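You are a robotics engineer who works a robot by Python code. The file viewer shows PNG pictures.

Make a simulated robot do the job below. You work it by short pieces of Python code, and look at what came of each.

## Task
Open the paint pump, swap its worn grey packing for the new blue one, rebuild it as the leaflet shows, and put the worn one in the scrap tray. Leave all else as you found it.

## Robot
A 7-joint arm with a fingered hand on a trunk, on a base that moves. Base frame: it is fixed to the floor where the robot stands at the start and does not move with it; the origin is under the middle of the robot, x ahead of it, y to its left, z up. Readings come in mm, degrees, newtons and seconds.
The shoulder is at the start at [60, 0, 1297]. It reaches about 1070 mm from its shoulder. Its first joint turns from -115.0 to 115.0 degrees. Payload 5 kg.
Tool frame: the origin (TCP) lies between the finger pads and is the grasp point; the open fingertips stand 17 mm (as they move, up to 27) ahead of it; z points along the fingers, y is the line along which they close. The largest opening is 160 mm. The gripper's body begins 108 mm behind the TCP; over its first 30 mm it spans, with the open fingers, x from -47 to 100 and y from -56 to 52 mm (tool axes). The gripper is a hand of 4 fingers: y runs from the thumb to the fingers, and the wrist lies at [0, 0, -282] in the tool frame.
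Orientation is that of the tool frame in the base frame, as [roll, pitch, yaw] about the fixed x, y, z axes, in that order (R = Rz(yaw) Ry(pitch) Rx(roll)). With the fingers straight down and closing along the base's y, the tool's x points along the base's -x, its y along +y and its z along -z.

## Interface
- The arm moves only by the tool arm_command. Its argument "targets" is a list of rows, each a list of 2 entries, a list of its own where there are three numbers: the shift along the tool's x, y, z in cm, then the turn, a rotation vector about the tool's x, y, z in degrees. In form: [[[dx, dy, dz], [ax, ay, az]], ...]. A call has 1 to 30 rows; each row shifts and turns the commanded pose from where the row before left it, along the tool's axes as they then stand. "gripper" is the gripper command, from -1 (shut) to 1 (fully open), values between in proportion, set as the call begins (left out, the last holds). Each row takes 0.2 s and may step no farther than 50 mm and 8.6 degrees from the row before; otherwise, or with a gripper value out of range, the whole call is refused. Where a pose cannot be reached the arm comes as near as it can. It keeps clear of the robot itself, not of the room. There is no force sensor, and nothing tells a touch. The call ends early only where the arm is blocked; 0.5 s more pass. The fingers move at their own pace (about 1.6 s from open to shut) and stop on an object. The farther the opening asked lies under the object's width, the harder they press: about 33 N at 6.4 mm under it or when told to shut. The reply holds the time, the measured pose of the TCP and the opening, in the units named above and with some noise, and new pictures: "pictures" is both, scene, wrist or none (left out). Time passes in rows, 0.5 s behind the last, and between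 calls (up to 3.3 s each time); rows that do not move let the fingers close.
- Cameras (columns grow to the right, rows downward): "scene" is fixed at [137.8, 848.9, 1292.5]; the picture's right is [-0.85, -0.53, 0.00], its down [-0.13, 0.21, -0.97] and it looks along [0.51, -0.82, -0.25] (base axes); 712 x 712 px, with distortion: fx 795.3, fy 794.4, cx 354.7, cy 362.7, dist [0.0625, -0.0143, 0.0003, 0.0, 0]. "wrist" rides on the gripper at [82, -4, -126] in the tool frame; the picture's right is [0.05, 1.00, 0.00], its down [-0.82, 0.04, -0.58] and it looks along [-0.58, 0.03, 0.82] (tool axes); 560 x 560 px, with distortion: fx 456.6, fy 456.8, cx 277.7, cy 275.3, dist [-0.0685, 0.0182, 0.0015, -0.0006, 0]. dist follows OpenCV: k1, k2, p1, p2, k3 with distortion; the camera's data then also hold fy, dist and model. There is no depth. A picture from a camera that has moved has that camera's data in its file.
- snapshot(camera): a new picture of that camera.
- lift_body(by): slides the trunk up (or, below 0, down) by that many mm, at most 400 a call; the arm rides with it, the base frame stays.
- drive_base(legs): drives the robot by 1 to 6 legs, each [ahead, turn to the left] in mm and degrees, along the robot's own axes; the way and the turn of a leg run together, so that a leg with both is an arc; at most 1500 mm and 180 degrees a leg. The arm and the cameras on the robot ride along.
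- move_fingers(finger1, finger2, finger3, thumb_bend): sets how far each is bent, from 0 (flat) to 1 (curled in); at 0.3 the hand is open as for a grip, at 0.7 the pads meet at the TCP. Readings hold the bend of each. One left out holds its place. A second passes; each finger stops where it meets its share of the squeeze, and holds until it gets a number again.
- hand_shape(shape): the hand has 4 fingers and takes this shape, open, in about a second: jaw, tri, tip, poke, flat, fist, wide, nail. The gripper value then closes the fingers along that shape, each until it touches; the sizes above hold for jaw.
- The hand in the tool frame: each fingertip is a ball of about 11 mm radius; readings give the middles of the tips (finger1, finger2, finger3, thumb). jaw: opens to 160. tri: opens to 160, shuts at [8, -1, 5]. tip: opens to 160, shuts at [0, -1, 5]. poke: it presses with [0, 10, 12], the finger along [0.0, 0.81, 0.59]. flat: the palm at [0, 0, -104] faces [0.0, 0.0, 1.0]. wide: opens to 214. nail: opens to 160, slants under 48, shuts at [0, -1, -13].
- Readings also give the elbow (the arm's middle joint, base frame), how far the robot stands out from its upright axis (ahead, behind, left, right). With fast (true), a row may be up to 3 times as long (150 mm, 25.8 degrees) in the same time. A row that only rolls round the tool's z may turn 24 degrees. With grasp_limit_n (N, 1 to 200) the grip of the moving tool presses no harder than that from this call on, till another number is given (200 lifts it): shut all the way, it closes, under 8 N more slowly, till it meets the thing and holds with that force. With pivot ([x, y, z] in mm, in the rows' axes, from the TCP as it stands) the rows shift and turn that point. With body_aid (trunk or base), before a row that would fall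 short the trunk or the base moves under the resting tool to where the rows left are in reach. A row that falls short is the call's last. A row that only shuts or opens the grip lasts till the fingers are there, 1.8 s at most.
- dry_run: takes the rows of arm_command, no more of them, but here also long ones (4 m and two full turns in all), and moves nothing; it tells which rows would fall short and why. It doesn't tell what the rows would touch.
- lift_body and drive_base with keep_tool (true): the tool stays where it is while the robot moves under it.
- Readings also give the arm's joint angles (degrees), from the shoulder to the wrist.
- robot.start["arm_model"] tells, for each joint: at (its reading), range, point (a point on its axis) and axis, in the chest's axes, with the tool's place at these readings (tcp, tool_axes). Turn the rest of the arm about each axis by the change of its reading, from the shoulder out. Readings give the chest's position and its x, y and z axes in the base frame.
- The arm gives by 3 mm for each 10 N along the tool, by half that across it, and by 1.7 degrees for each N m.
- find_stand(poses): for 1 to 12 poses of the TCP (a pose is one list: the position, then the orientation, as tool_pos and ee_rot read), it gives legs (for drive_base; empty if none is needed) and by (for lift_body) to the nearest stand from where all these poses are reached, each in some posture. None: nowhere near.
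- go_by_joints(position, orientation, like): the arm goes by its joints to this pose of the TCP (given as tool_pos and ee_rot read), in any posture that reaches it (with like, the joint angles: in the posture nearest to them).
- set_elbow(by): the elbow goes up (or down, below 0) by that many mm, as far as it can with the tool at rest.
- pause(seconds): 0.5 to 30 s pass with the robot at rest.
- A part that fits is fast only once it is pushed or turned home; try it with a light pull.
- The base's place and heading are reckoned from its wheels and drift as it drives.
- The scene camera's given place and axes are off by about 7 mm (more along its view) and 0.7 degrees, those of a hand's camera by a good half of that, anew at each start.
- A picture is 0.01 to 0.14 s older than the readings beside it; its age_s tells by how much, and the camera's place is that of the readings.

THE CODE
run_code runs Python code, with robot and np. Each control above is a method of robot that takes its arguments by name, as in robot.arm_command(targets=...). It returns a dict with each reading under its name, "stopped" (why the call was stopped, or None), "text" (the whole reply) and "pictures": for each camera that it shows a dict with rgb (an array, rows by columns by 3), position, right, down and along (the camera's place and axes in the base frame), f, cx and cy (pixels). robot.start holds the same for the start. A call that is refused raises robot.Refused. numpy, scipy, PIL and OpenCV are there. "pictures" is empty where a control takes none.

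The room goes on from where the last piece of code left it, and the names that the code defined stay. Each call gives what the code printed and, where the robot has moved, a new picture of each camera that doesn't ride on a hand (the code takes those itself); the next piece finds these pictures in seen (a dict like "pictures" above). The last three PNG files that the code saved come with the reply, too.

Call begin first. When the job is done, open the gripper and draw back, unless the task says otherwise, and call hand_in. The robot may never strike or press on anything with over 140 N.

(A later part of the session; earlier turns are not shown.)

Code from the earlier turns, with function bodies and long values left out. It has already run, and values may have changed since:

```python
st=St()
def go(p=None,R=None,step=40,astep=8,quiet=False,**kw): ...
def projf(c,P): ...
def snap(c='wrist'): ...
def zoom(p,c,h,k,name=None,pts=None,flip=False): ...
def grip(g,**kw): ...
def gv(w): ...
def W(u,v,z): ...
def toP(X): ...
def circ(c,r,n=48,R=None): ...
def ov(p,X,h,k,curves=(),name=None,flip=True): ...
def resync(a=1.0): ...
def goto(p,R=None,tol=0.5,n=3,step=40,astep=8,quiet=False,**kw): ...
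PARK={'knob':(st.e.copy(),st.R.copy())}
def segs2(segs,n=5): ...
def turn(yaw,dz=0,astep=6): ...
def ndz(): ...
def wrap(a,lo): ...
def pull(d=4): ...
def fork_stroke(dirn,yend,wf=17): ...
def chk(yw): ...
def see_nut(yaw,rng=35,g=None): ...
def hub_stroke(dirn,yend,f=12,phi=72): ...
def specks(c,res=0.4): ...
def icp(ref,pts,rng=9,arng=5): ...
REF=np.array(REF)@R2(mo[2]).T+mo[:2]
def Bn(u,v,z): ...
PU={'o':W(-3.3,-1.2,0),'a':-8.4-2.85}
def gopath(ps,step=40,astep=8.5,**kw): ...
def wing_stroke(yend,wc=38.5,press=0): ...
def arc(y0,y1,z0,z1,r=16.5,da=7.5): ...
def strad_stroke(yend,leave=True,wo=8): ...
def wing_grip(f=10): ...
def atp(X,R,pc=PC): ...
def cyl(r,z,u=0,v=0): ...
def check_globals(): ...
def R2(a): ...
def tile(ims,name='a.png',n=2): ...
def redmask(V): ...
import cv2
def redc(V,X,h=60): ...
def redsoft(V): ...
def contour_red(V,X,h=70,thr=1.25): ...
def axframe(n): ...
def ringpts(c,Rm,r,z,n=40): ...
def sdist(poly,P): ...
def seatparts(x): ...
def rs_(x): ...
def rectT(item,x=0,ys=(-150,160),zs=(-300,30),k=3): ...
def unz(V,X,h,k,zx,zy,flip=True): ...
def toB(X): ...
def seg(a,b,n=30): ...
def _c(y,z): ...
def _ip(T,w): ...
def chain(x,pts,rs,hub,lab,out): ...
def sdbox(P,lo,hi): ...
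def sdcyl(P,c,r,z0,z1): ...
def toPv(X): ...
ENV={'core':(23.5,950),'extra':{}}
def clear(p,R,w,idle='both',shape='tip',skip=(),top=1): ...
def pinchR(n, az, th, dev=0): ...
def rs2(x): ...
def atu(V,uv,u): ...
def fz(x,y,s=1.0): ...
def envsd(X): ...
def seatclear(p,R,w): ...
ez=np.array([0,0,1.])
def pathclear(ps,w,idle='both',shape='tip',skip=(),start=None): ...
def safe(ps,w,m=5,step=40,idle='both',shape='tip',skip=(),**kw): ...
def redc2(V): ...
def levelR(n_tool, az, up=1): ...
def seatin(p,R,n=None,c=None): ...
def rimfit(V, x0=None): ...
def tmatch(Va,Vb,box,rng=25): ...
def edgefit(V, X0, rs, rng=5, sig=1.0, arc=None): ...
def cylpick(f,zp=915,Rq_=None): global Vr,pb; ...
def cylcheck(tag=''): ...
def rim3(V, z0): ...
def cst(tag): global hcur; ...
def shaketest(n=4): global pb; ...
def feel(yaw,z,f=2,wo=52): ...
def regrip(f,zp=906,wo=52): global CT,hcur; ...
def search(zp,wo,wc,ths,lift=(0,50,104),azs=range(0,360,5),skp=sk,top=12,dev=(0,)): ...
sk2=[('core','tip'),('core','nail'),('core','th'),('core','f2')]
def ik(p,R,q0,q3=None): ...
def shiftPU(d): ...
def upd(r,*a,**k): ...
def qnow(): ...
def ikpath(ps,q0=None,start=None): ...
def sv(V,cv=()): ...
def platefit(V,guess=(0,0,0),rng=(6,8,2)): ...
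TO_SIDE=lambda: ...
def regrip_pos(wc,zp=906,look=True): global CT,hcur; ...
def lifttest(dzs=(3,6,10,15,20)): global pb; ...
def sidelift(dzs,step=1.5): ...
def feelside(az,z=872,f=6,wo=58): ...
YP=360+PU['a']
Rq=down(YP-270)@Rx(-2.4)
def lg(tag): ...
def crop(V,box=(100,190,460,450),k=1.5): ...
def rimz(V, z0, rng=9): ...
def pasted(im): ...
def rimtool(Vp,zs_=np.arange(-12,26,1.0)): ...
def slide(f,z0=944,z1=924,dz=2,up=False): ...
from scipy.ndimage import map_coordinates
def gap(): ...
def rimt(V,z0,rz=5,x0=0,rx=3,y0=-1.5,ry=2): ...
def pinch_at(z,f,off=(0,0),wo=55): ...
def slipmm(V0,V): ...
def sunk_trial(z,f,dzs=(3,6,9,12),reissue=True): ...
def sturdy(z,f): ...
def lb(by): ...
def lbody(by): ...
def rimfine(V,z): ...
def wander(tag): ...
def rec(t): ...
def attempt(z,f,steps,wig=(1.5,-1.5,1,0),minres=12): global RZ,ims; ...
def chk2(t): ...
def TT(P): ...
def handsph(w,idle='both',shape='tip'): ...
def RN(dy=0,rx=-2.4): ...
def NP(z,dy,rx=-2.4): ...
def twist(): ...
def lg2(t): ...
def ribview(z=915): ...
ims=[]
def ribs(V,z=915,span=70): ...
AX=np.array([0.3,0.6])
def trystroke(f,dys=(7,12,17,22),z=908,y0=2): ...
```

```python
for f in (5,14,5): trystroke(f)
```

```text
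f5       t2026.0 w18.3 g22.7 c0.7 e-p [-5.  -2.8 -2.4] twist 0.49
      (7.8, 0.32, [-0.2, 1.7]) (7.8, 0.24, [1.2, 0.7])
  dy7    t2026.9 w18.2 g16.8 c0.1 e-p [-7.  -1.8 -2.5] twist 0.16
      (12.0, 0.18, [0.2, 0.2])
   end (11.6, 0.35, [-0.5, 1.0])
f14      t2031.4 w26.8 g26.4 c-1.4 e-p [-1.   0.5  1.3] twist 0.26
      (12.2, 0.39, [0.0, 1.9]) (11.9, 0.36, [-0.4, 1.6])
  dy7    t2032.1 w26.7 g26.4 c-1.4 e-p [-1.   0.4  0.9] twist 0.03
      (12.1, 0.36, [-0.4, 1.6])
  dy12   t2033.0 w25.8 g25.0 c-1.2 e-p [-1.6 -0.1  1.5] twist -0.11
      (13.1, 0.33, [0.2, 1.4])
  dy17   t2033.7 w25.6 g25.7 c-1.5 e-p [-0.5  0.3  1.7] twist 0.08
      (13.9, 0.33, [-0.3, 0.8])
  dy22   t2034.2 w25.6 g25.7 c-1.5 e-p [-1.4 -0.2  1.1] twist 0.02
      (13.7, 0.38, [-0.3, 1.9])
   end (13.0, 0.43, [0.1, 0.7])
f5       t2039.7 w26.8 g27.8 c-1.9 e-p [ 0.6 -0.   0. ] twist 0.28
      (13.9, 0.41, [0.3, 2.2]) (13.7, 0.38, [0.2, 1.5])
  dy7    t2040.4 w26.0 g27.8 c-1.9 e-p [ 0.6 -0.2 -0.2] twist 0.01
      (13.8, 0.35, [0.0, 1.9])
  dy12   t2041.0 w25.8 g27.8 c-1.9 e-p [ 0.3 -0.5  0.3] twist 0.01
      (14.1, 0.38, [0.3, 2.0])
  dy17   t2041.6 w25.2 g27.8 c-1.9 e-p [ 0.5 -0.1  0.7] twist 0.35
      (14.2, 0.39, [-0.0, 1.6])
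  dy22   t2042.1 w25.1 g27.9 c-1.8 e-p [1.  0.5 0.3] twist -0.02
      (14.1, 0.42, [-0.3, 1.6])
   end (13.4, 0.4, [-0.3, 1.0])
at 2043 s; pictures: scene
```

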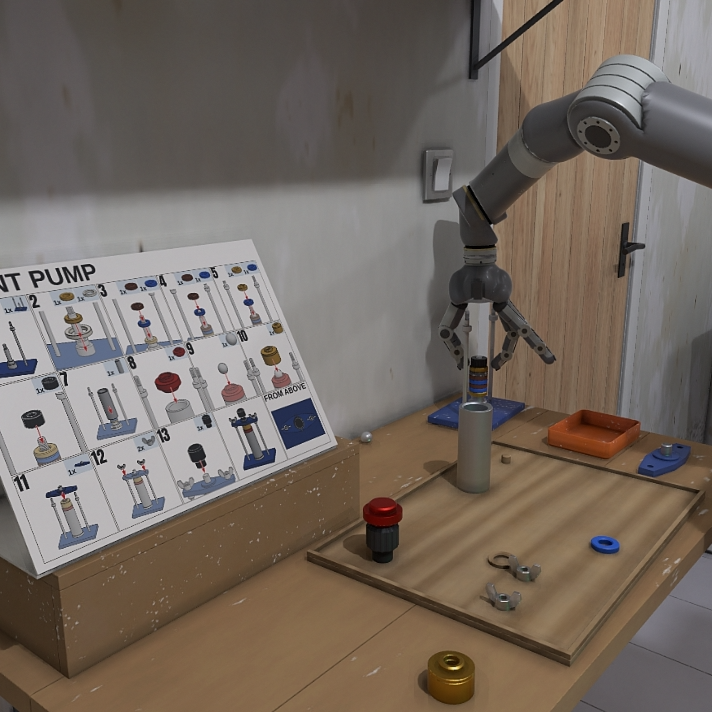

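```python
def trypos(w,dys=(7,12,17,22),z=911,y0=2):
    grip(gv(38)); go(*NP(z,y0),quiet=True); goto(*NP(z,y0),quiet=True,n=2); V=snap(); r0=ribs(V)
    try: print('pump',icp(REF,specks(V),4,3))
    except Exception as e: print(e)
    grip(gv(w),grasp_limit_n=200); lg2('w%d'%w); print('     ',r0,ribview()); ims.append(crop(snap(),(160,170,400,340),2))
    for dy in dys:
        go(*NP(z,dy),quiet=True); lg2('  dy%d'%dy); T=np.array(st.last['fingertips']); print('     ',ribview(),T[1],T[3])
        if np.abs((st.e-st.p)[:2]).max()>2.8: break
    ims.append(crop(snap(),(160,170,400,340),2))
    grip(gv(38)); print('   end',ribview())
ims=[]
for w in (25,22): trypos(w)
tile(ims,'a.png',2)
```

```text
pump (array([-1.16,  0.69,  0.19]), 7)
w25      t2046.8 w27.9 g24.0 c-0.8 e-p [-0.2 -0.3  0.9] twist 0.34
      (14.2, 0.37, [0.0, 1.4]) (14.3, 0.41, [-0.1, 1.2])
  dy7    t2047.5 w26.8 g26.8 c-0.8 e-p [-0.4 -0.3  0.2] twist -0.16
      (15.0, 0.35, [-0.1, 1.7]) [ 0.  22.6  4.9] [ -0.1 -26.2   4.6]
  dy12   t2048.2 w26.7 g26.9 c-0.8 e-p [-0.9 -0.3  0.1] twist 0.04
      (16.3, 0.38, [-0.2, 0.9]) [-0.4 22.7  7. ] [ -0.1 -26.2   4.6]
  dy17   t2048.9 w26.4 g26.9 c-0.8 e-p [-0.2 -0.2  0.7] twist -0.03
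      (15.9, 0.34, [-0.4, 1.1]) [-0.4 22.7  7. ] [ -0.1 -26.2   4.6]
  dy22   t2049.6 w26.6 g24.4 c-0.3 e-p [ 0.4 -0.8  0.7] twist -0.10
      (15.4, 0.44, [-0.1, 1.1]) [-0.2 21.9  5.5] [ -0.2 -24.5   3.5]
   end (16.0, 0.42, [0.0, 1.3])
pump (array([-0.76,  0.25,  0.03]), 12)
w22      t2054.8 w27.2 g23.4 c-0.8 e-p [ 0.4 -0.3  0.3] twist 0.13
      (16.2, 0.38, [0.3, 1.3]) (16.2, 0.43, [-0.3, 1.2])
  dy7    t2055.5 w26.8 g23.4 c-0.8 e-p [ 0.3 -0.3  0.4] twist -0.26
      (20.7, 0.4, [-0.3, 1.2]) [-0.3 20.9  5.1] [  0.2 -24.5   3.1]
  dy12   t2056.2 w26.8 g23.4 c-0.8 e-p [1.  0.5 0.3] twist 0.03
      (3.7, 0.38, [-0.9, 0.3]) [-0.3 20.9  5.1] [  0.2 -24.5   3.1]
  dy17   t2056.8 w26.8 g23.4 c-0.8 e-p [-0.  -0.5  0.2] twist 0.09
      (8.4, 0.38, [-0.4, 1.5]) [-0.3 20.9  5.1] [  0.2 -24.5   3.1]
  dy22   t2057.3 w26.8 g23.4 c-0.8 e-p [ 0.1 -0.7 -0.3] twist 0.19
      (13.9, 0.41, [-0.4, 1.6]) [-0.3 20.9  5.1] [  0.2 -24.5   3.1]
   end (13.8, 0.37, [-0.1, 1.8])
at 2059 s; pictures: scene, a.png
```

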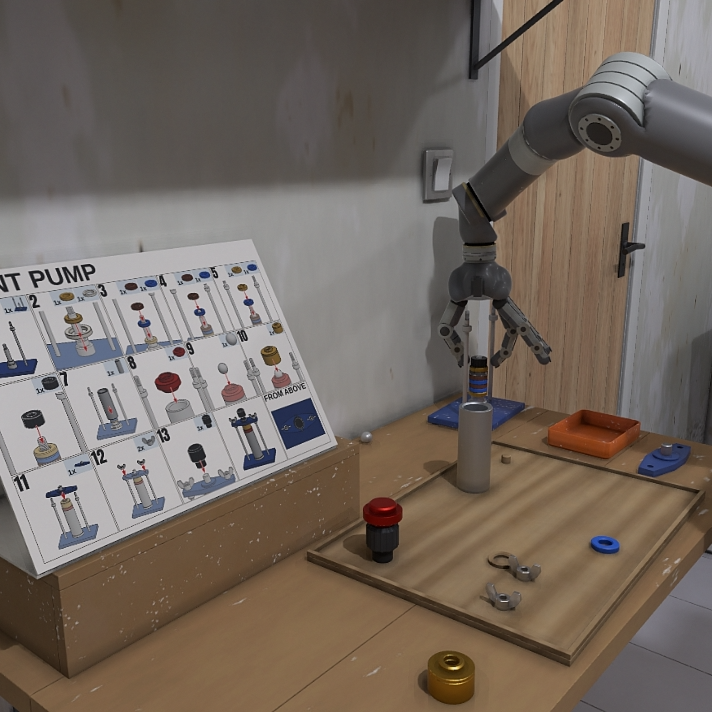

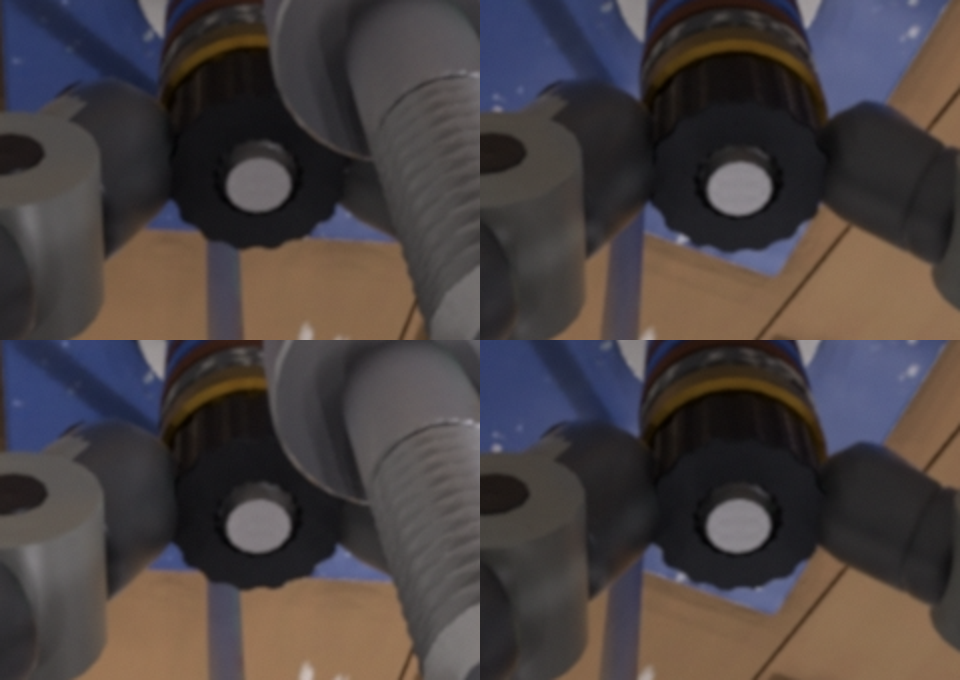

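```python
PN={'ang':47.6,'ph':13.8,'dz':0.0}
def arcN(z,a,b,n=None):
    n=n or int(np.ceil(abs(b-a)/8.3)); return [NP(z,d) for d in np.linspace(a,b,n+1)[1:]]
def curdy():
    return (np.degrees(np.arctan2(-st.R[1,0],-st.R[0,0]))-(YP-270)+180)%360-180
def nutz(V):
    ph,amp,c=ribs(V,915+PN['dz']); yawv=np.radians(YP-270+curdy()-PU['a'])
    d=(np.array(c)-np.array([0,0.6]))@np.array([np.cos(yawv),np.sin(yawv)])
    return ph,amp,PN['dz']+d/0.68
def nstroke(a=-26,b=26,w=22,wo=36,z0=911,verbose=True):
    z=z0+PN['dz']
    gopath(arcN(z,curdy(),a),astep=8.5); 
    E=st.e-st.p
    if np.abs(E).max()>1.2: goto(*NP(z,a),quiet=True,n=1)
    grip(gv(w),grasp_limit_n=200); g0=gap(); E0=st.R.T@(st.e-st.p)
    gopath(arcN(z,a,b),astep=8.5); E1=st.R.T@(st.e-st.p); g1=gap(); tw=twist()
    grip(gv(wo)); V=snap(); ph,amp,dz=nutz(V)
    exp=b-a; d=(ph-PN['ph']-exp+11.25)%22.5-11.25; PN['ang']+=exp+d; PN['ph']=ph
    print('ang %.0f (%+.1f) amp %.2f dz %.1f | g %.1f %.1f E %s %s tw %.2f'%(PN['ang'],d,amp,dz,g0,g1,np.round(E0,1),np.round(E1,1),tw))
    assert np.abs(E1[:2]).max()<3.5,'side push'
    return V,dz
ims=[]
for i in range(7):
    V,dz=nstroke()
    if i%2==0: ims.append(crop(V,(160,150,400,340),2))
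tile(ims,'a.png',2); print(icp(REF,specks(V),4,3))
```

```text
trunk z 1181.0 -> 1182.8
ang 100 (-0.1) amp 0.46 dz 2.6 | g 23.3 24.4 E [ 1.5 -0.4 -0.5] [ 0.4 -0.  -0.6] tw 0.36
ang 146 (-5.1) amp 0.38 dz 2.3 | g 24.4 24.4 E [-1.3 -0.3 -0.5] [-0.  -0.9 -0.7] tw 0.33
ang 196 (-2.7) amp 0.39 dz 3.2 | g 24.4 20.8 E [ 0.4 -0.5  0.1] [0.1 0.6 0. ] tw 0.24
trunk z 1182.9 -> 1178.8
ang 246 (-1.3) amp 0.37 dz 2.2 | g 22.3 23.4 E [ 0.2 -0.4  1. ] [-0.2 -0.5  1.5] tw 0.24
ang 300 (+1.4) amp 0.40 dz 1.3 | g 22.9 24.8 E [-0.6 -0.8 -0. ] [-0.4 -0.5  0.3] tw 0.27
trunk z 1178.8 -> 1180.3
ang 351 (-0.9) amp 0.38 dz 2.2 | g 22.7 23.5 E [0.  0.1 1. ] [0.1 0.3 0.6] tw 0.27
ang 401 (-2.3) amp 0.40 dz 3.3 | g 23.7 23.7 E [-0.9 -0.7  1.2] [ 0.3 -0.2 -0.2] tw 0.69
(array([-1.19,  0.83,  0.11]), 15)
at 2105 s; pictures: scene, a.png
```

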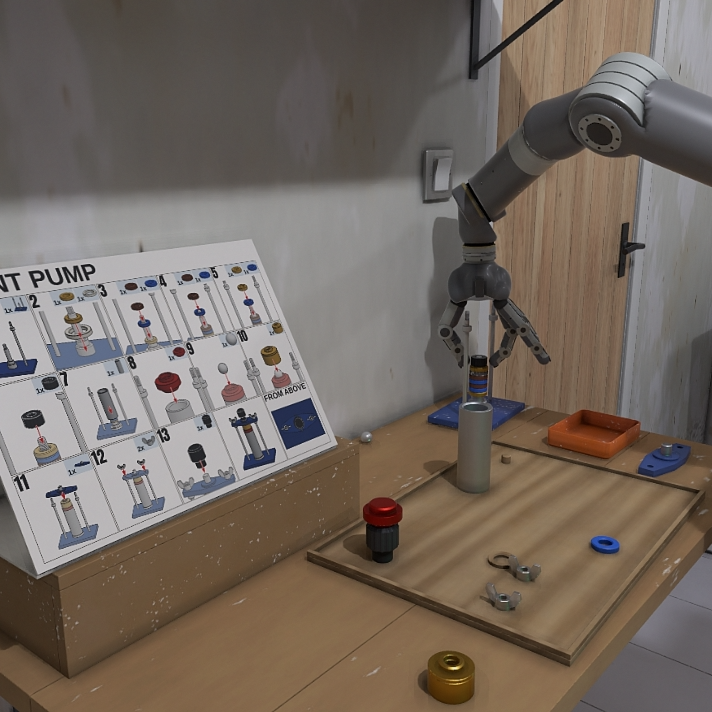

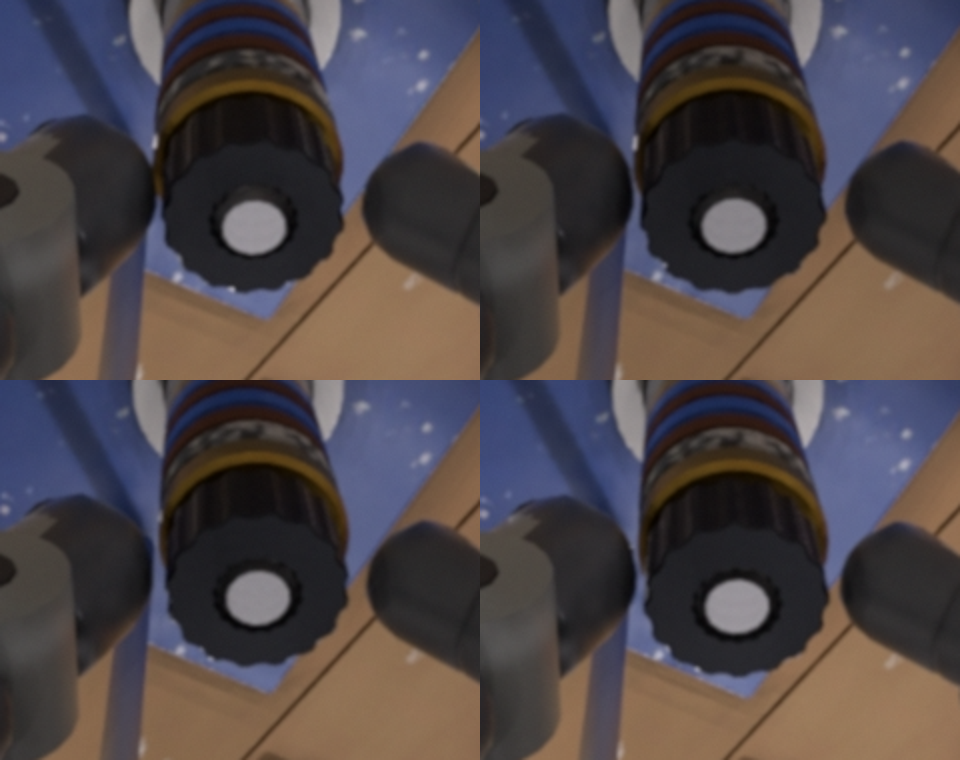

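```python
def brassedge(V):
    # position along the view direction of the brass ring's near upper edge (against the black nut)
    yawv=np.radians(YP-270+curdy()); rgb=cv2.GaussianBlur(V['rgb'].astype(np.float32),(0,0),0.6); o=[]
    rr=np.arange(11,24,0.05); C=W(0,0.6,900)
    for a in yawv+np.pi+np.radians(np.arange(-25,26,5)):
        q=projf(V,C+np.c_[rr*np.cos(a),rr*np.sin(a),0*rr]); v=map_coordinates(rgb[...,0]-rgb[...,2],[q[:,1],q[:,0]],order=1)
        w=np.clip(v-0.5*v.max(),0,None); o.append((w*rr).sum()/w.sum())
    return float(np.mean(o))
def nutz(V):
    ph,amp,c=ribs(V,915+PN['dz']); yawv=np.radians(YP-270+curdy()-PU['a'])
    d=(np.array(c)-np.array([0,0.6]))@np.array([np.cos(yawv),np.sin(yawv)])
    return ph,amp,PN['dz']+(d+(brassedge(V)-BE0)*0.85)/0.68
BE0=brassedge(V); print(BE0); print(nutz(V))
PN['dz']=1.5; ims=[]
for i in range(8):
    V,dz=nstroke(); PN['dz']=PN['ang']/360*1.5
    if i%2==1: ims.append(crop(V,(160,150,400,340),2))
tile(ims,'a.png',2); print(icp(REF,specks(V),4,3))
```

```text
16.383795915201386
(6.8, 0.4, np.float64(3.288175352040311))
ang 454 (+1.4) amp 0.34 dz 2.7 | g 22.5 23.1 E [-0.5 -0.2  0.8] [-0.9 -0.4  1.1] tw 0.30
ang 502 (-4.2) amp 0.40 dz 3.7 | g 23.3 23.3 E [ 1.1 -0.6  0.6] [-0.1 -0.4  0. ] tw 0.09
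ang 557 (+2.9) amp 0.45 dz 3.4 | g 22.1 23.1 E [ 0.1 -0.3  0.5] [ 0.  -0.3  1.4] tw 0.30
trunk z 1179.9 -> 1178.6
ang 607 (-1.5) amp 0.34 dz 4.0 | g 23.8 24.4 E [ 1.3 -0.2  0.9] [0.3 0.  0.4] tw 0.48
ang 661 (+2.1) amp 0.39 dz 3.8 | g 24.5 24.5 E [ 0.5 -0.1  1.1] [-0.4 -0.4  1.6] tw 0.21
ang 711 (-2.5) amp 0.38 dz 4.1 | g 24.3 24.3 E [-0.2 -1.4  0.8] [ 0.  -1.4  0. ] tw 0.15
ang 762 (-0.3) amp 0.35 dz 4.2 | g 23.5 25.5 E [-1.4 -0.4  1.3] [-0.3 -0.6 -0.1] tw 0.40
ang 814 (-0.3) amp 0.35 dz 4.6 | g 23.6 23.6 E [-0.2 -0.7  0.3] [0.1 0.2 0.5] tw 0.06
(array([-1.06,  1.18,  0.02]), 15)
at 2157 s; pictures: scene, a.png
```

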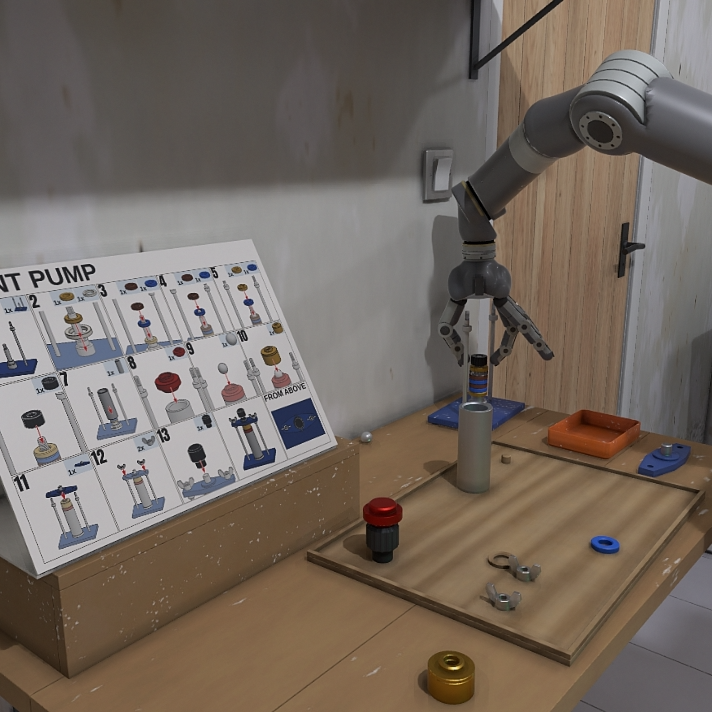

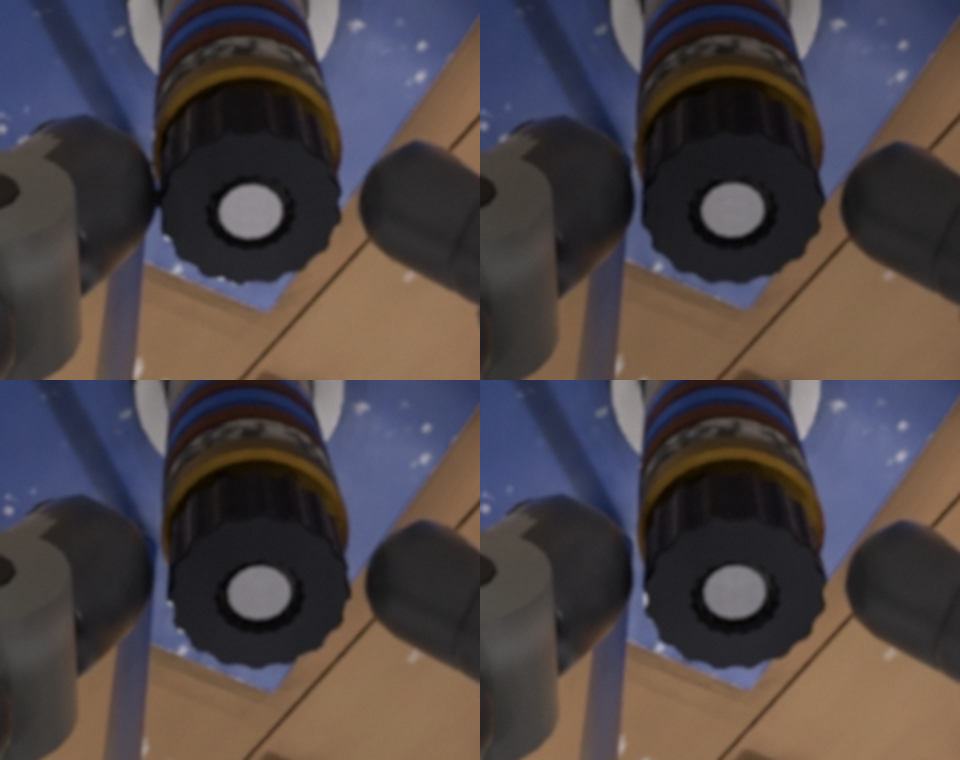

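```python
def nstroke(a=-26,b=26,w=22,wo=37,z0=910.5,pull=0):
    z=z0+PN['dz']
    gopath(arcN(z,curdy(),a),astep=8.5)
    if np.abs(st.e-st.p).max()>1.3: goto(*NP(z,a),quiet=True,n=1)
    grip(gv(w),grasp_limit_n=200); g0=gap(); E0=st.R.T@(st.e-st.p)
    gopath(arcN(z,a,b),astep=8.5); E1=st.R.T@(st.e-st.p); g1=gap(); tw=twist(); rise=None
    if pull:
        e0=st.e[2]; V0=snap(); go(*NP(z+pull,b),quiet=True); V1=snap(); rise=st.e[2]-e0
        bg=tmatch(V0,V1,(240,150,330,185),rng=14); nt=tmatch(V0,V1,(255,262,320,300),rng=14)
        print('    pull: rise %.1f  stack px %s nut px %s'%(rise,bg,nt))
        if bg[1]<-3 and abs(nt[1])<1.5:
            PN['ang']+=b-a; print('FREE at',PN['ang']); return V1,None
        go(*NP(z,b),quiet=True)
    grip(gv(wo)); V=snap(); ph,amp,dz=nutz(V)
    exp=b-a; d=(ph-PN['ph']-exp+11.25)%22.5-11.25; PN['ang']+=exp+d; PN['ph']=ph
    print('ang %.0f (%+.1f) amp %.2f dz %.1f | g %.1f %.1f E %s %s tw %.2f'%(PN['ang'],d,amp,dz,g0,g1,np.round(E0,1),np.round(E1,1),tw))
    assert np.abs(E1[:2]).max()<3.5,'side push'
    PN['dz']=PN['ang']/360*1.5
    return V,dz
ims=[]
for i in range(9):
    V,dz=nstroke(pull=4 if i%3==2 else 0)
    if i%3==2 or dz is None: ims.append(crop(V,(160,130,400,340),2))
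    if dz is None: break
tile(ims,'a.png',2); print(icp(REF,specks(V),4,3))
```

```text
trunk z 1179.4 -> 1180.8
ang 863 (-3.1) amp 0.38 dz 4.4 | g 23.2 23.2 E [-0.4 -0.4  0.4] [-0.  -0.6 -0.2] tw 0.18
ang 916 (+1.1) amp 0.39 dz 5.2 | g 23.0 23.0 E [-0.3  0.2  0.7] [ 0.2 -0.4 -0.7] tw 0.15
    pull: rise 0.8  stack px (-0.4, -0.9, 0.97) nut px (0.1, -1.5, 0.93)
ang 966 (-2.0) amp 0.36 dz 5.9 | g 24.6 24.6 E [-0.1 -0.8  0.2] [-0.4 -0.8 -0.1] tw 0.20
trunk z 1180.2 -> 1178.5
ang 1021 (+2.4) amp 0.31 dz 5.1 | g 23.9 23.9 E [-0.2 -0.2  1.7] [-0.8 -0.5  1.9] tw 0.05
ang 1071 (-1.2) amp 0.36 dz 5.5 | g 22.5 23.1 E [ 0.9 -0.3  1.3] [0.9 0.2 0.8] tw -0.03
trunk z 1178.6 -> 1180.5
    pull: rise 1.2  stack px (-0.4, -0.9, 0.98) nut px (-0.5, -1.3, 0.95)
ang 1121 (-2.4) amp 0.34 dz 6.3 | g 22.2 23.3 E [-1.   0.5  0.6] [-0.6  0.4 -0.3] tw 0.06
ang 1173 (-0.2) amp 0.34 dz 6.8 | g 23.6 22.9 E [-0.8  0.3  1.1] [-0.3  0.2  0.3] tw 0.16
ang 1223 (-2.2) amp 0.35 dz 6.9 | g 23.8 24.1 E [1.  0.1 2.2] [ 0.1 -0.2  1.6] tw 0.29
trunk z 1180.7 -> 1179.0
    pull: rise 1.3  stack px (-0.4, -0.8, 0.98) nut px (-0.4, -1.2, 0.98)
ang 1277 (+2.7) amp 0.37 dz 7.0 | g 24.3 23.7 E [-0.8  1.   2. ] [-1.2 -0.1  1.7] tw 0.18
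(array([-0.67,  0.52,  0.2 ]), 10)
at 2225 s; pictures: scene, a.png
```

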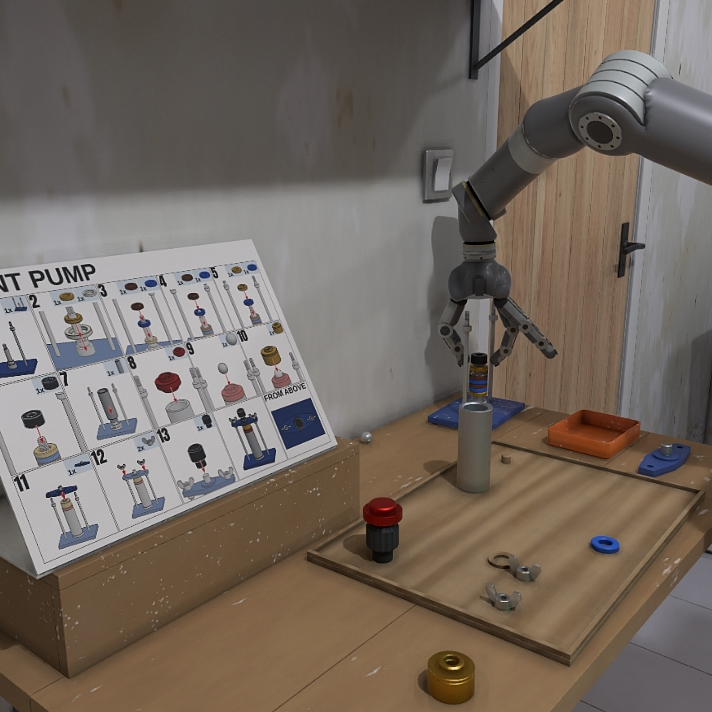

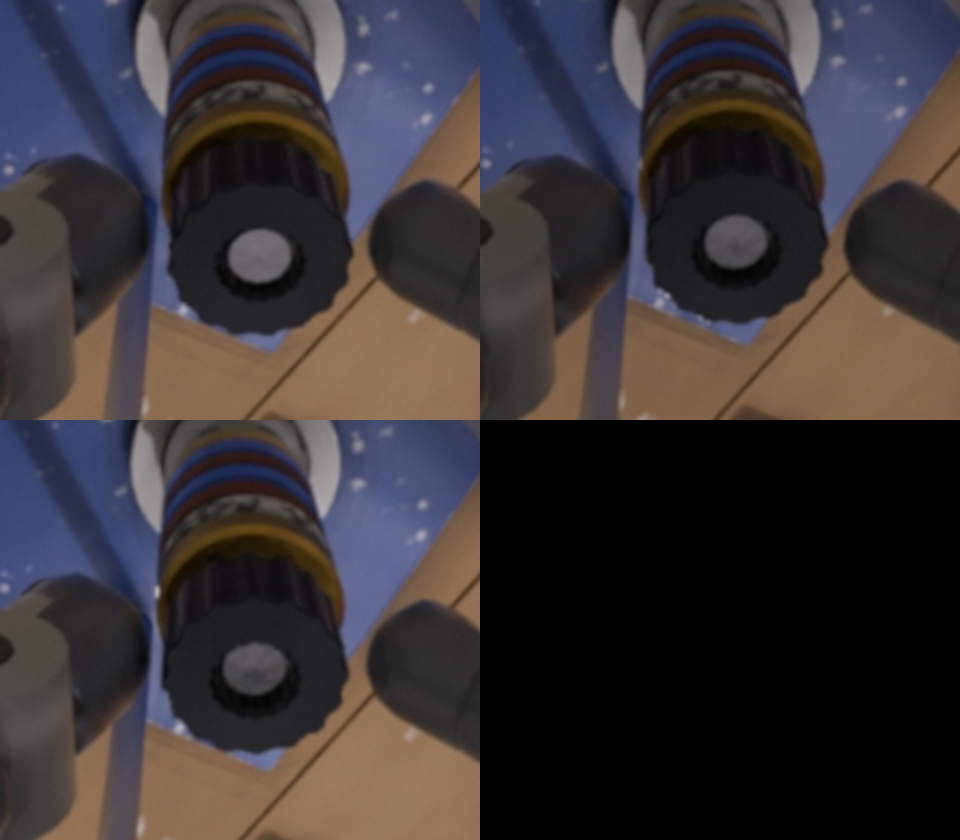

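```python
print([(dy,clear(*NP(916.5,dy),38,skip=sk2)) for dy in (-33,-30,30,33)])
PITCH=1.75
def run(n,every=2,a=-30,b=30):
    global ims
    ims=[]
    for i in range(n):
        PN['dz']=min(PN['ang']/360*PITCH,18)
        V,dz=nstroke(a,b,pull=4 if i%every==every-1 else 0)
        if i%every==every-1 or dz is None: ims.append(crop(V,(160,130,400,340),2))
        if dz is None: break
    tile(ims,'a.png',2); return V,dz
V,dz=run(8)
```

```text
[(-33, (5.4, 'rodL', 'idle-30')), (-30, (7.7, 'rodL', 'idle-30')), (30, (8.2, 'rodR', 'idle+30')), (33, (5.9, 'rodR', 'idle+30'))]
ang 1334 (-3.6) amp 0.46 dz 7.3 | g 23.5 22.5 E [1.2 0.5 1.7] [0.8 1.1 0.9] tw 0.18
    pull: rise 1.2  stack px (-0.2, -0.6, 0.98) nut px (-0.1, -0.7, 0.97)
ang 1394 (+0.6) amp 0.44 dz 7.6 | g 22.7 24.0 E [0.4 0.5 1.5] [-0.7  0.7  1.5] tw 0.38
ang 1456 (+2.1) amp 0.47 dz 8.1 | g 24.9 24.0 E [-0.4  0.1  0.8] [-0.6 -0.1  0.2] tw 0.24
trunk z 1179.1 -> 1177.0
    pull: rise 3.7  stack px (0.1, -3.8, 0.97) nut px (-1.1, 0.0, 0.84)
FREE at 1516.3999999999999
at 2252 s; pictures: scene, a.png
```

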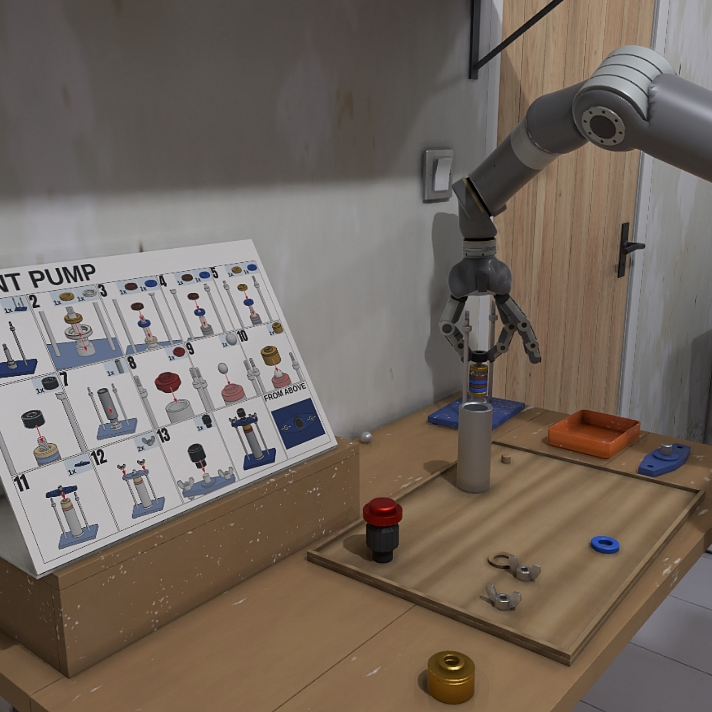

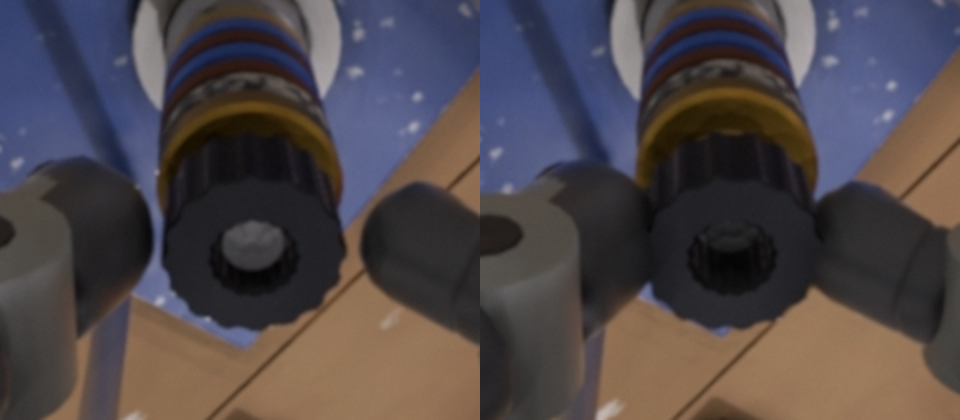

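```python
ims=[]; z=st.p[2]-4.8
go(*NP(z+14,30),step=4,quiet=True); lg2('up'); ims.append(crop(snap(),(160,130,400,340),2))
PKN=Bn(-300,215,0)
ps=[NP(z+40,15),NP(1045,0),(atp(W(-150,0,1045),Rq),Rq),(atp(np.r_[PKN[:2],1000],Rq),Rq),(atp(np.r_[PKN[:2],835],Rq),Rq)]
safe(ps,24,m=4,step=22,skip=sk2); resync(1.0); goto(*ps[-1]); lg2('over'); V=snap(); ims.append(crop(V,(160,130,400,340),2))
tile(ims,'a.png',2)
```

```text
up       t2253.0 w27.0 g23.0 c-1.4 e-p [-2.2 -0.3  1.2] twist 0.20
[(16.8, 'rodR', 'idle+30'), (29.3, 'wall', 'th_hub'), (29.4, 'wall', 'th_hub'), (108.0, 'cyl', 'th_nail'), (13.2, 'tray', 'th_nail')]
every row is in reach

t 2260.7 est [ 419.83 -221.66  838.24] err [-2.46 -0.15 -1.61] [ 0.05 -0.06  0.26] w 27.0 q [-61.9, 48.9, -54.7, 133.5, 58.5, 48.0, 115.1] elbz 1413.2 
goto [ 422.29 -221.51  839.85] e [ 0.77 -0.08  0.04] rot [ 0.04 -0.15  0.27] q [-61.9, 48.9, -54.9, 133.1, 58.1, 48.2, 115.4] w 27.0
over     t2262.6 w27.0 g23.0 c-1.4 e-p [ 0.  -0.8 -0.1] twist 0.27
at 2263 s; pictures: scene, a.png
```

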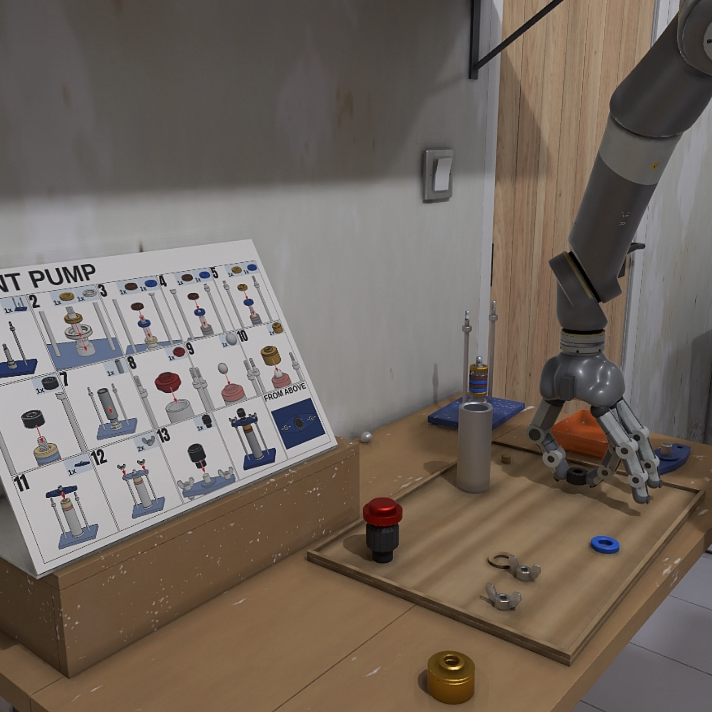

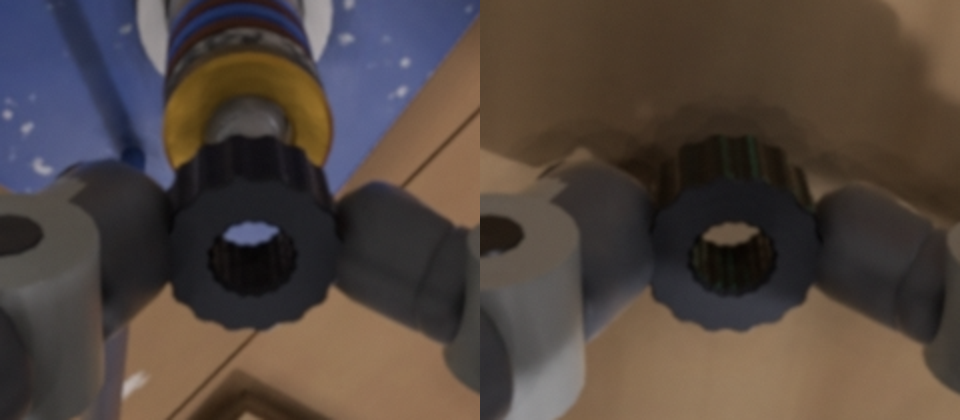

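```python
ims=[]
for z in (825,822.5,821,819.5,818):
    go(atp(np.r_[PKN[:2],z],Rq),Rq,quiet=True); lg2('z%.1f'%z); 
    if (st.e-st.p)[2]>1.3: break
print(st.e)
go(st.p+ez*1.2,Rq,quiet=True)
grip(gv(31)); ims.append(crop(snap(),(160,130,400,340),2)); grip(gv(42)); V=snap(); ims.append(crop(V,(160,130,400,340),2))
X,s=edgefit(V,np.r_[PKN[:2],821],[(14.6,0),(6.8,0)]); print(X,s); PARK['pnut']=X.copy()
go(st.p+ez*60,Rq,quiet=True); V=snap(); X,s=edgefit(V,np.r_[PKN[:2],821],[(14.6,0),(6.8,0)]); print(X,s)
ims.append(ov(V,X,50,4,[circ(X,14.6),circ(X-ez*15,14.6)],flip=False))
tile(ims,'a.png',2)
```

```text
z825.0   t2263.3 w27.0 g23.0 c-1.4 e-p [-0.3  0.5  0.1] twist 0.19
z822.5   t2263.8 w27.0 g23.0 c-1.4 e-p [ 0.5 -0.8  0.7] twist 0.20
z821.0   t2264.3 w27.4 g23.0 c-1.4 e-p [-0.4 -0.6 -0.2] twist 0.35
z819.5   t2264.7 w26.6 g23.0 c-1.4 e-p [ 0.  -1.7 -1.7] twist 0.22
[ 424.11 -221.61  826.01]
[ 422.09 -219.66  821.  ] 9.351987
[ 422.09 -220.16  821.  ] 10.7313175
at 2268 s; pictures: scene, a.png
```

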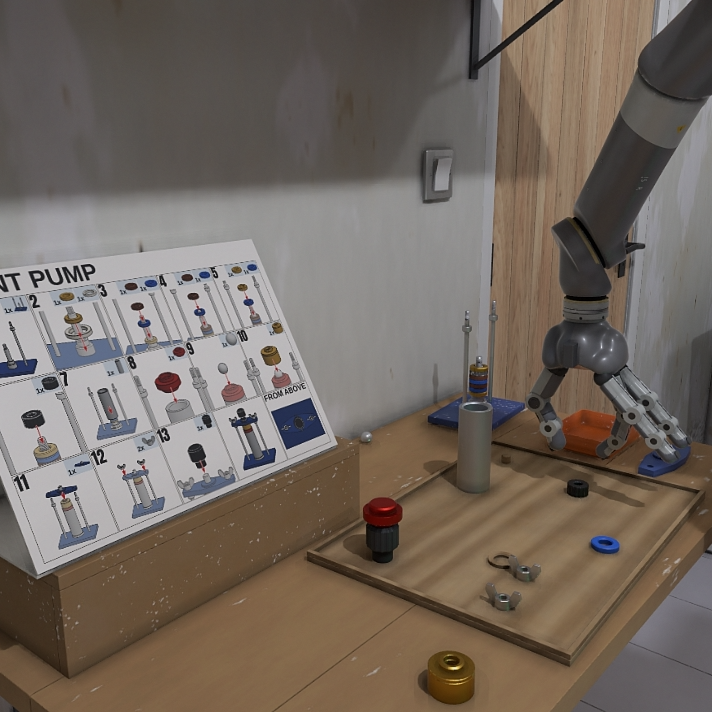

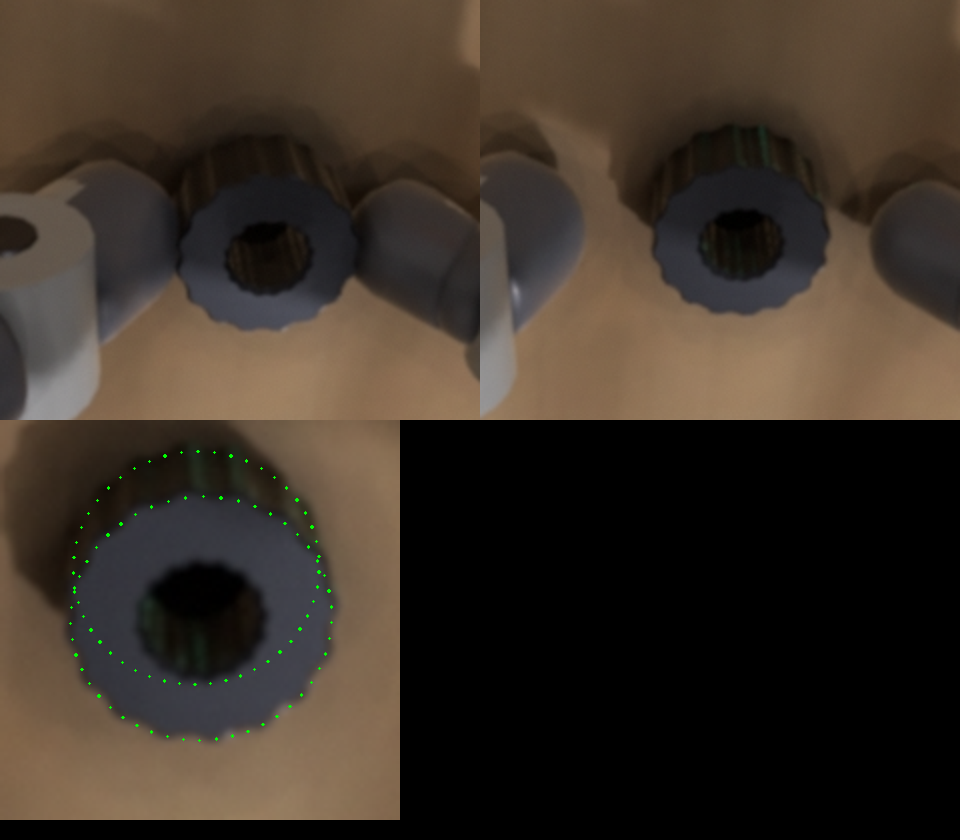

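```python
PARK['pnut']=np.array([422.1,-220.0,822]); ENV['extra']['pnut']=((422.1,-220),15,806,822)
grip(gv(44))
ps=[(atp(np.r_[PKN[:2],1000],Rq),Rq),(atp(W(-150,0,1045),Rq),Rq),NP(1045,0),NP(960,20),NP(925,20)]
safe(ps,44,m=4,step=30,skip=sk2); resync(1.0); goto(*ps[-1]); V=snap(); print(icp(REF,specks(V),4,3))
X,s=edgefit(V,W(0,0,900),[(16.7,0),(8,0)]); print(toP(X),s)
X2,s=edgefit(V,W(0,0,917.5),[(5.2,0)]); print(toP(X2),s)
a=ov(V,W(0,0,900),60,9,[circ(X,16.7),circ(X,8),circ(X2,5.2)],flip=False); b=ov(V,W(0,0,900),60,9,[],flip=False); a.save('a.png'); b.save('b.png')
```

```text
[(47.8, 'cyl', 'th_hub'), (100.2, 'cyl', 'th_nail'), (24.0, 'wall', 'th_hub'), (23.9, 'wall', 'th_hub'), (19.9, 'rodR', 'idle+30')]
every row is in reach

t 2273.6 est [ 684.02 -476.84  929.36] err [-0.84  1.42 -0.49] [ 0.2  -0.06  0.29] w 44.1 q [-15.1, 61.0, -49.6, 73.0, 21.8, 80.0, 96.4] elbz 1344.7 
goto [ 684.86 -478.26  929.85] e [ 0.1  -1.03 -0.08] rot [ 0.14 -0.22  0.2 ] q [-14.8, 61.1, -49.6, 72.7, 21.9, 80.0, 96.3] w 44.1
(array([-1.08,  0.58, -0.02]), 13)
[  0.15  -0.99 900.  ] 9.758988
[ -0.13   0.59 917.5 ] 6.0510297
at 2276 s; pictures: scene, a.png, b.png
```

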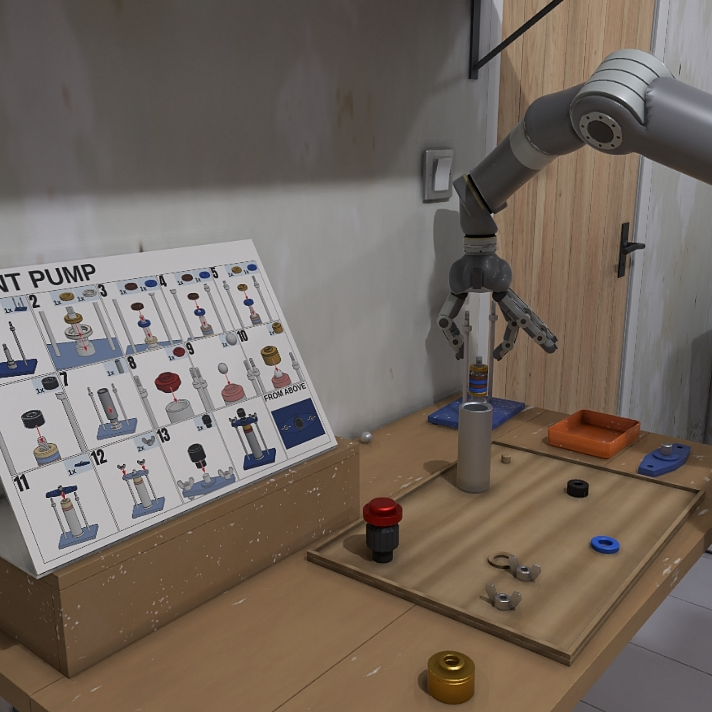

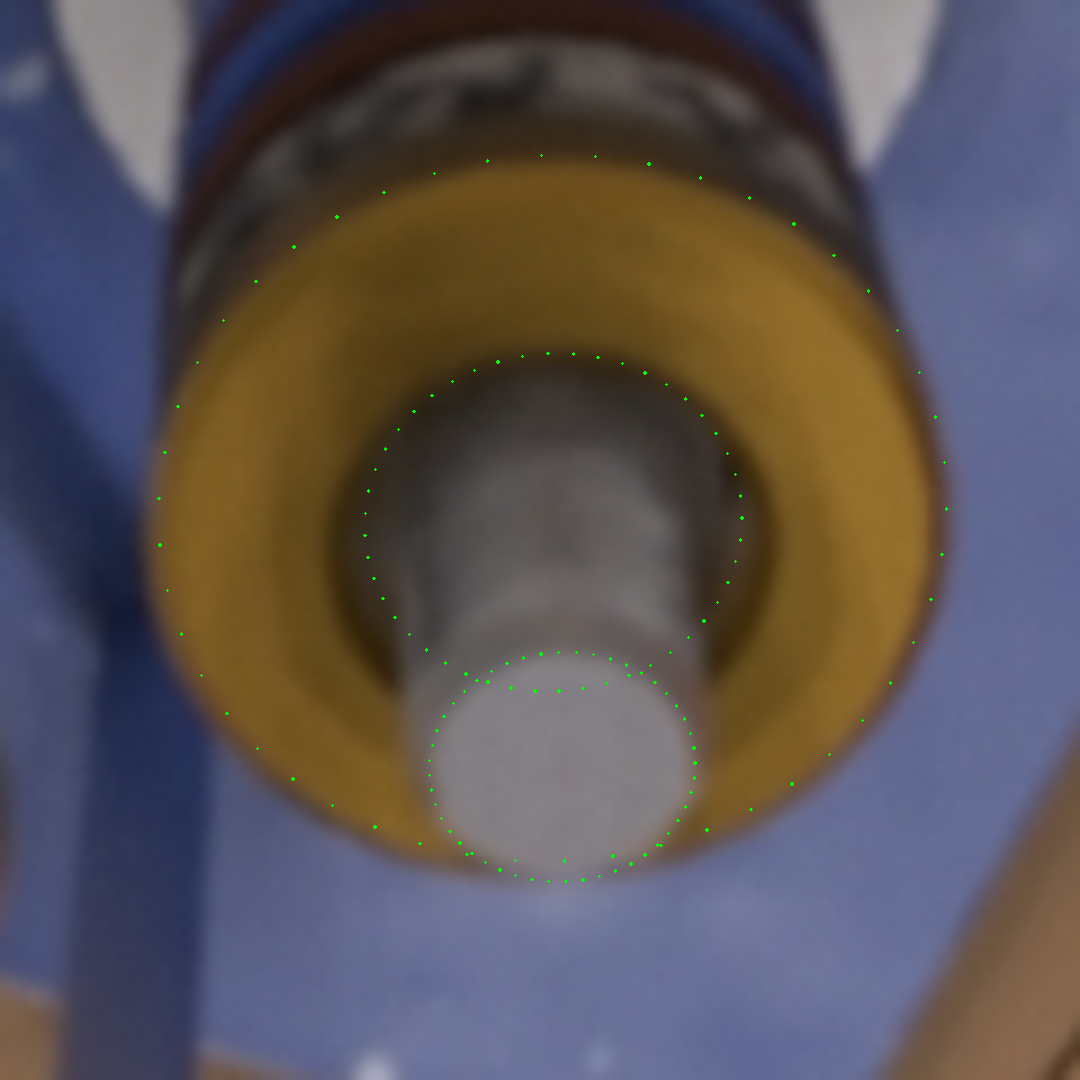

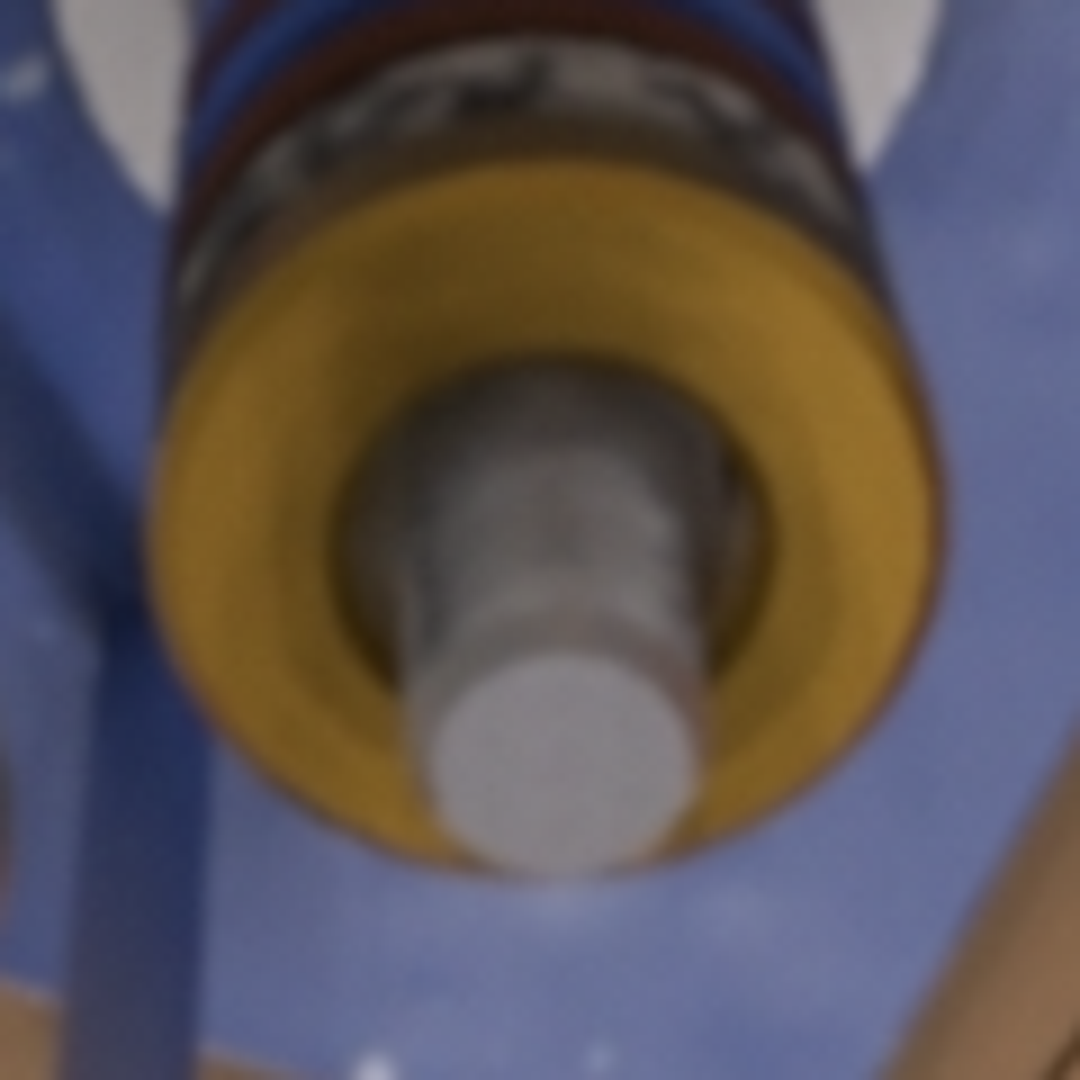

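```python
AX=np.array([0.1,0.4])
safe([NP(925,0),NP(905,0)],44,m=3,step=10,skip=sk2); goto(*NP(905,0),quiet=True)
goto(*NP(897.5,0)); lg2('open'); ims=[crop(snap(),(140,130,420,340),2)]
grip(gv(28),grasp_limit_n=200); lg2('pinch'); ims.append(crop(snap(),(140,130,420,340),2))
for dz in (4,9):
    go(*NP(897.5+dz,0),step=2.5,quiet=True); lg2('dz%d'%dz); ims.append(crop(snap(),(140,130,420,340),2))
tile(ims,'a.png',2)
S_=snap('scene'); zoom(S_,projf(S_,W(0,0,895)[None])[0],35,14,name='b.png')
```

```text
[(19.9, 'rodR', 'idle+30'), (12.9, 'rodL', 'body')]
every row is in reach

t 2277.0 est [ 684.86 -478.25  910.59] err [ 0.26 -0.14  0.74] [ 0.01 -0.07  0.28] w 44.1 q [-16.0, 64.7, -53.1, 72.4, 26.6, 81.5, 113.4] elbz 1322.1 
goto [ 684.6  -478.11  902.35] e [ 0.06  0.42 -0.18] rot [ 0.01 -0.07  0.29] q [-16.0, 65.3, -52.8, 72.5, 27.3, 80.7, 113.6] w 44.1
open     t2280.9 w44.1 g44.8 c1.0 e-p [-0.4 -0.1  0.2] twist 0.29
pinch    t2282.2 w31.4 g27.1 c-1.3 e-p [ 0.5 -0.2  0.3] twist 0.23
dz4      t2283.1 w30.4 g28.7 c-0.5 e-p [-0.1 -0.5  1.1] twist 0.35
dz9      t2284.0 w29.7 g28.2 c-0.3 e-p [ 0.4 -0.2  0.1] twist 0.28
at 2284 s; pictures: scene, a.png, b.png
```

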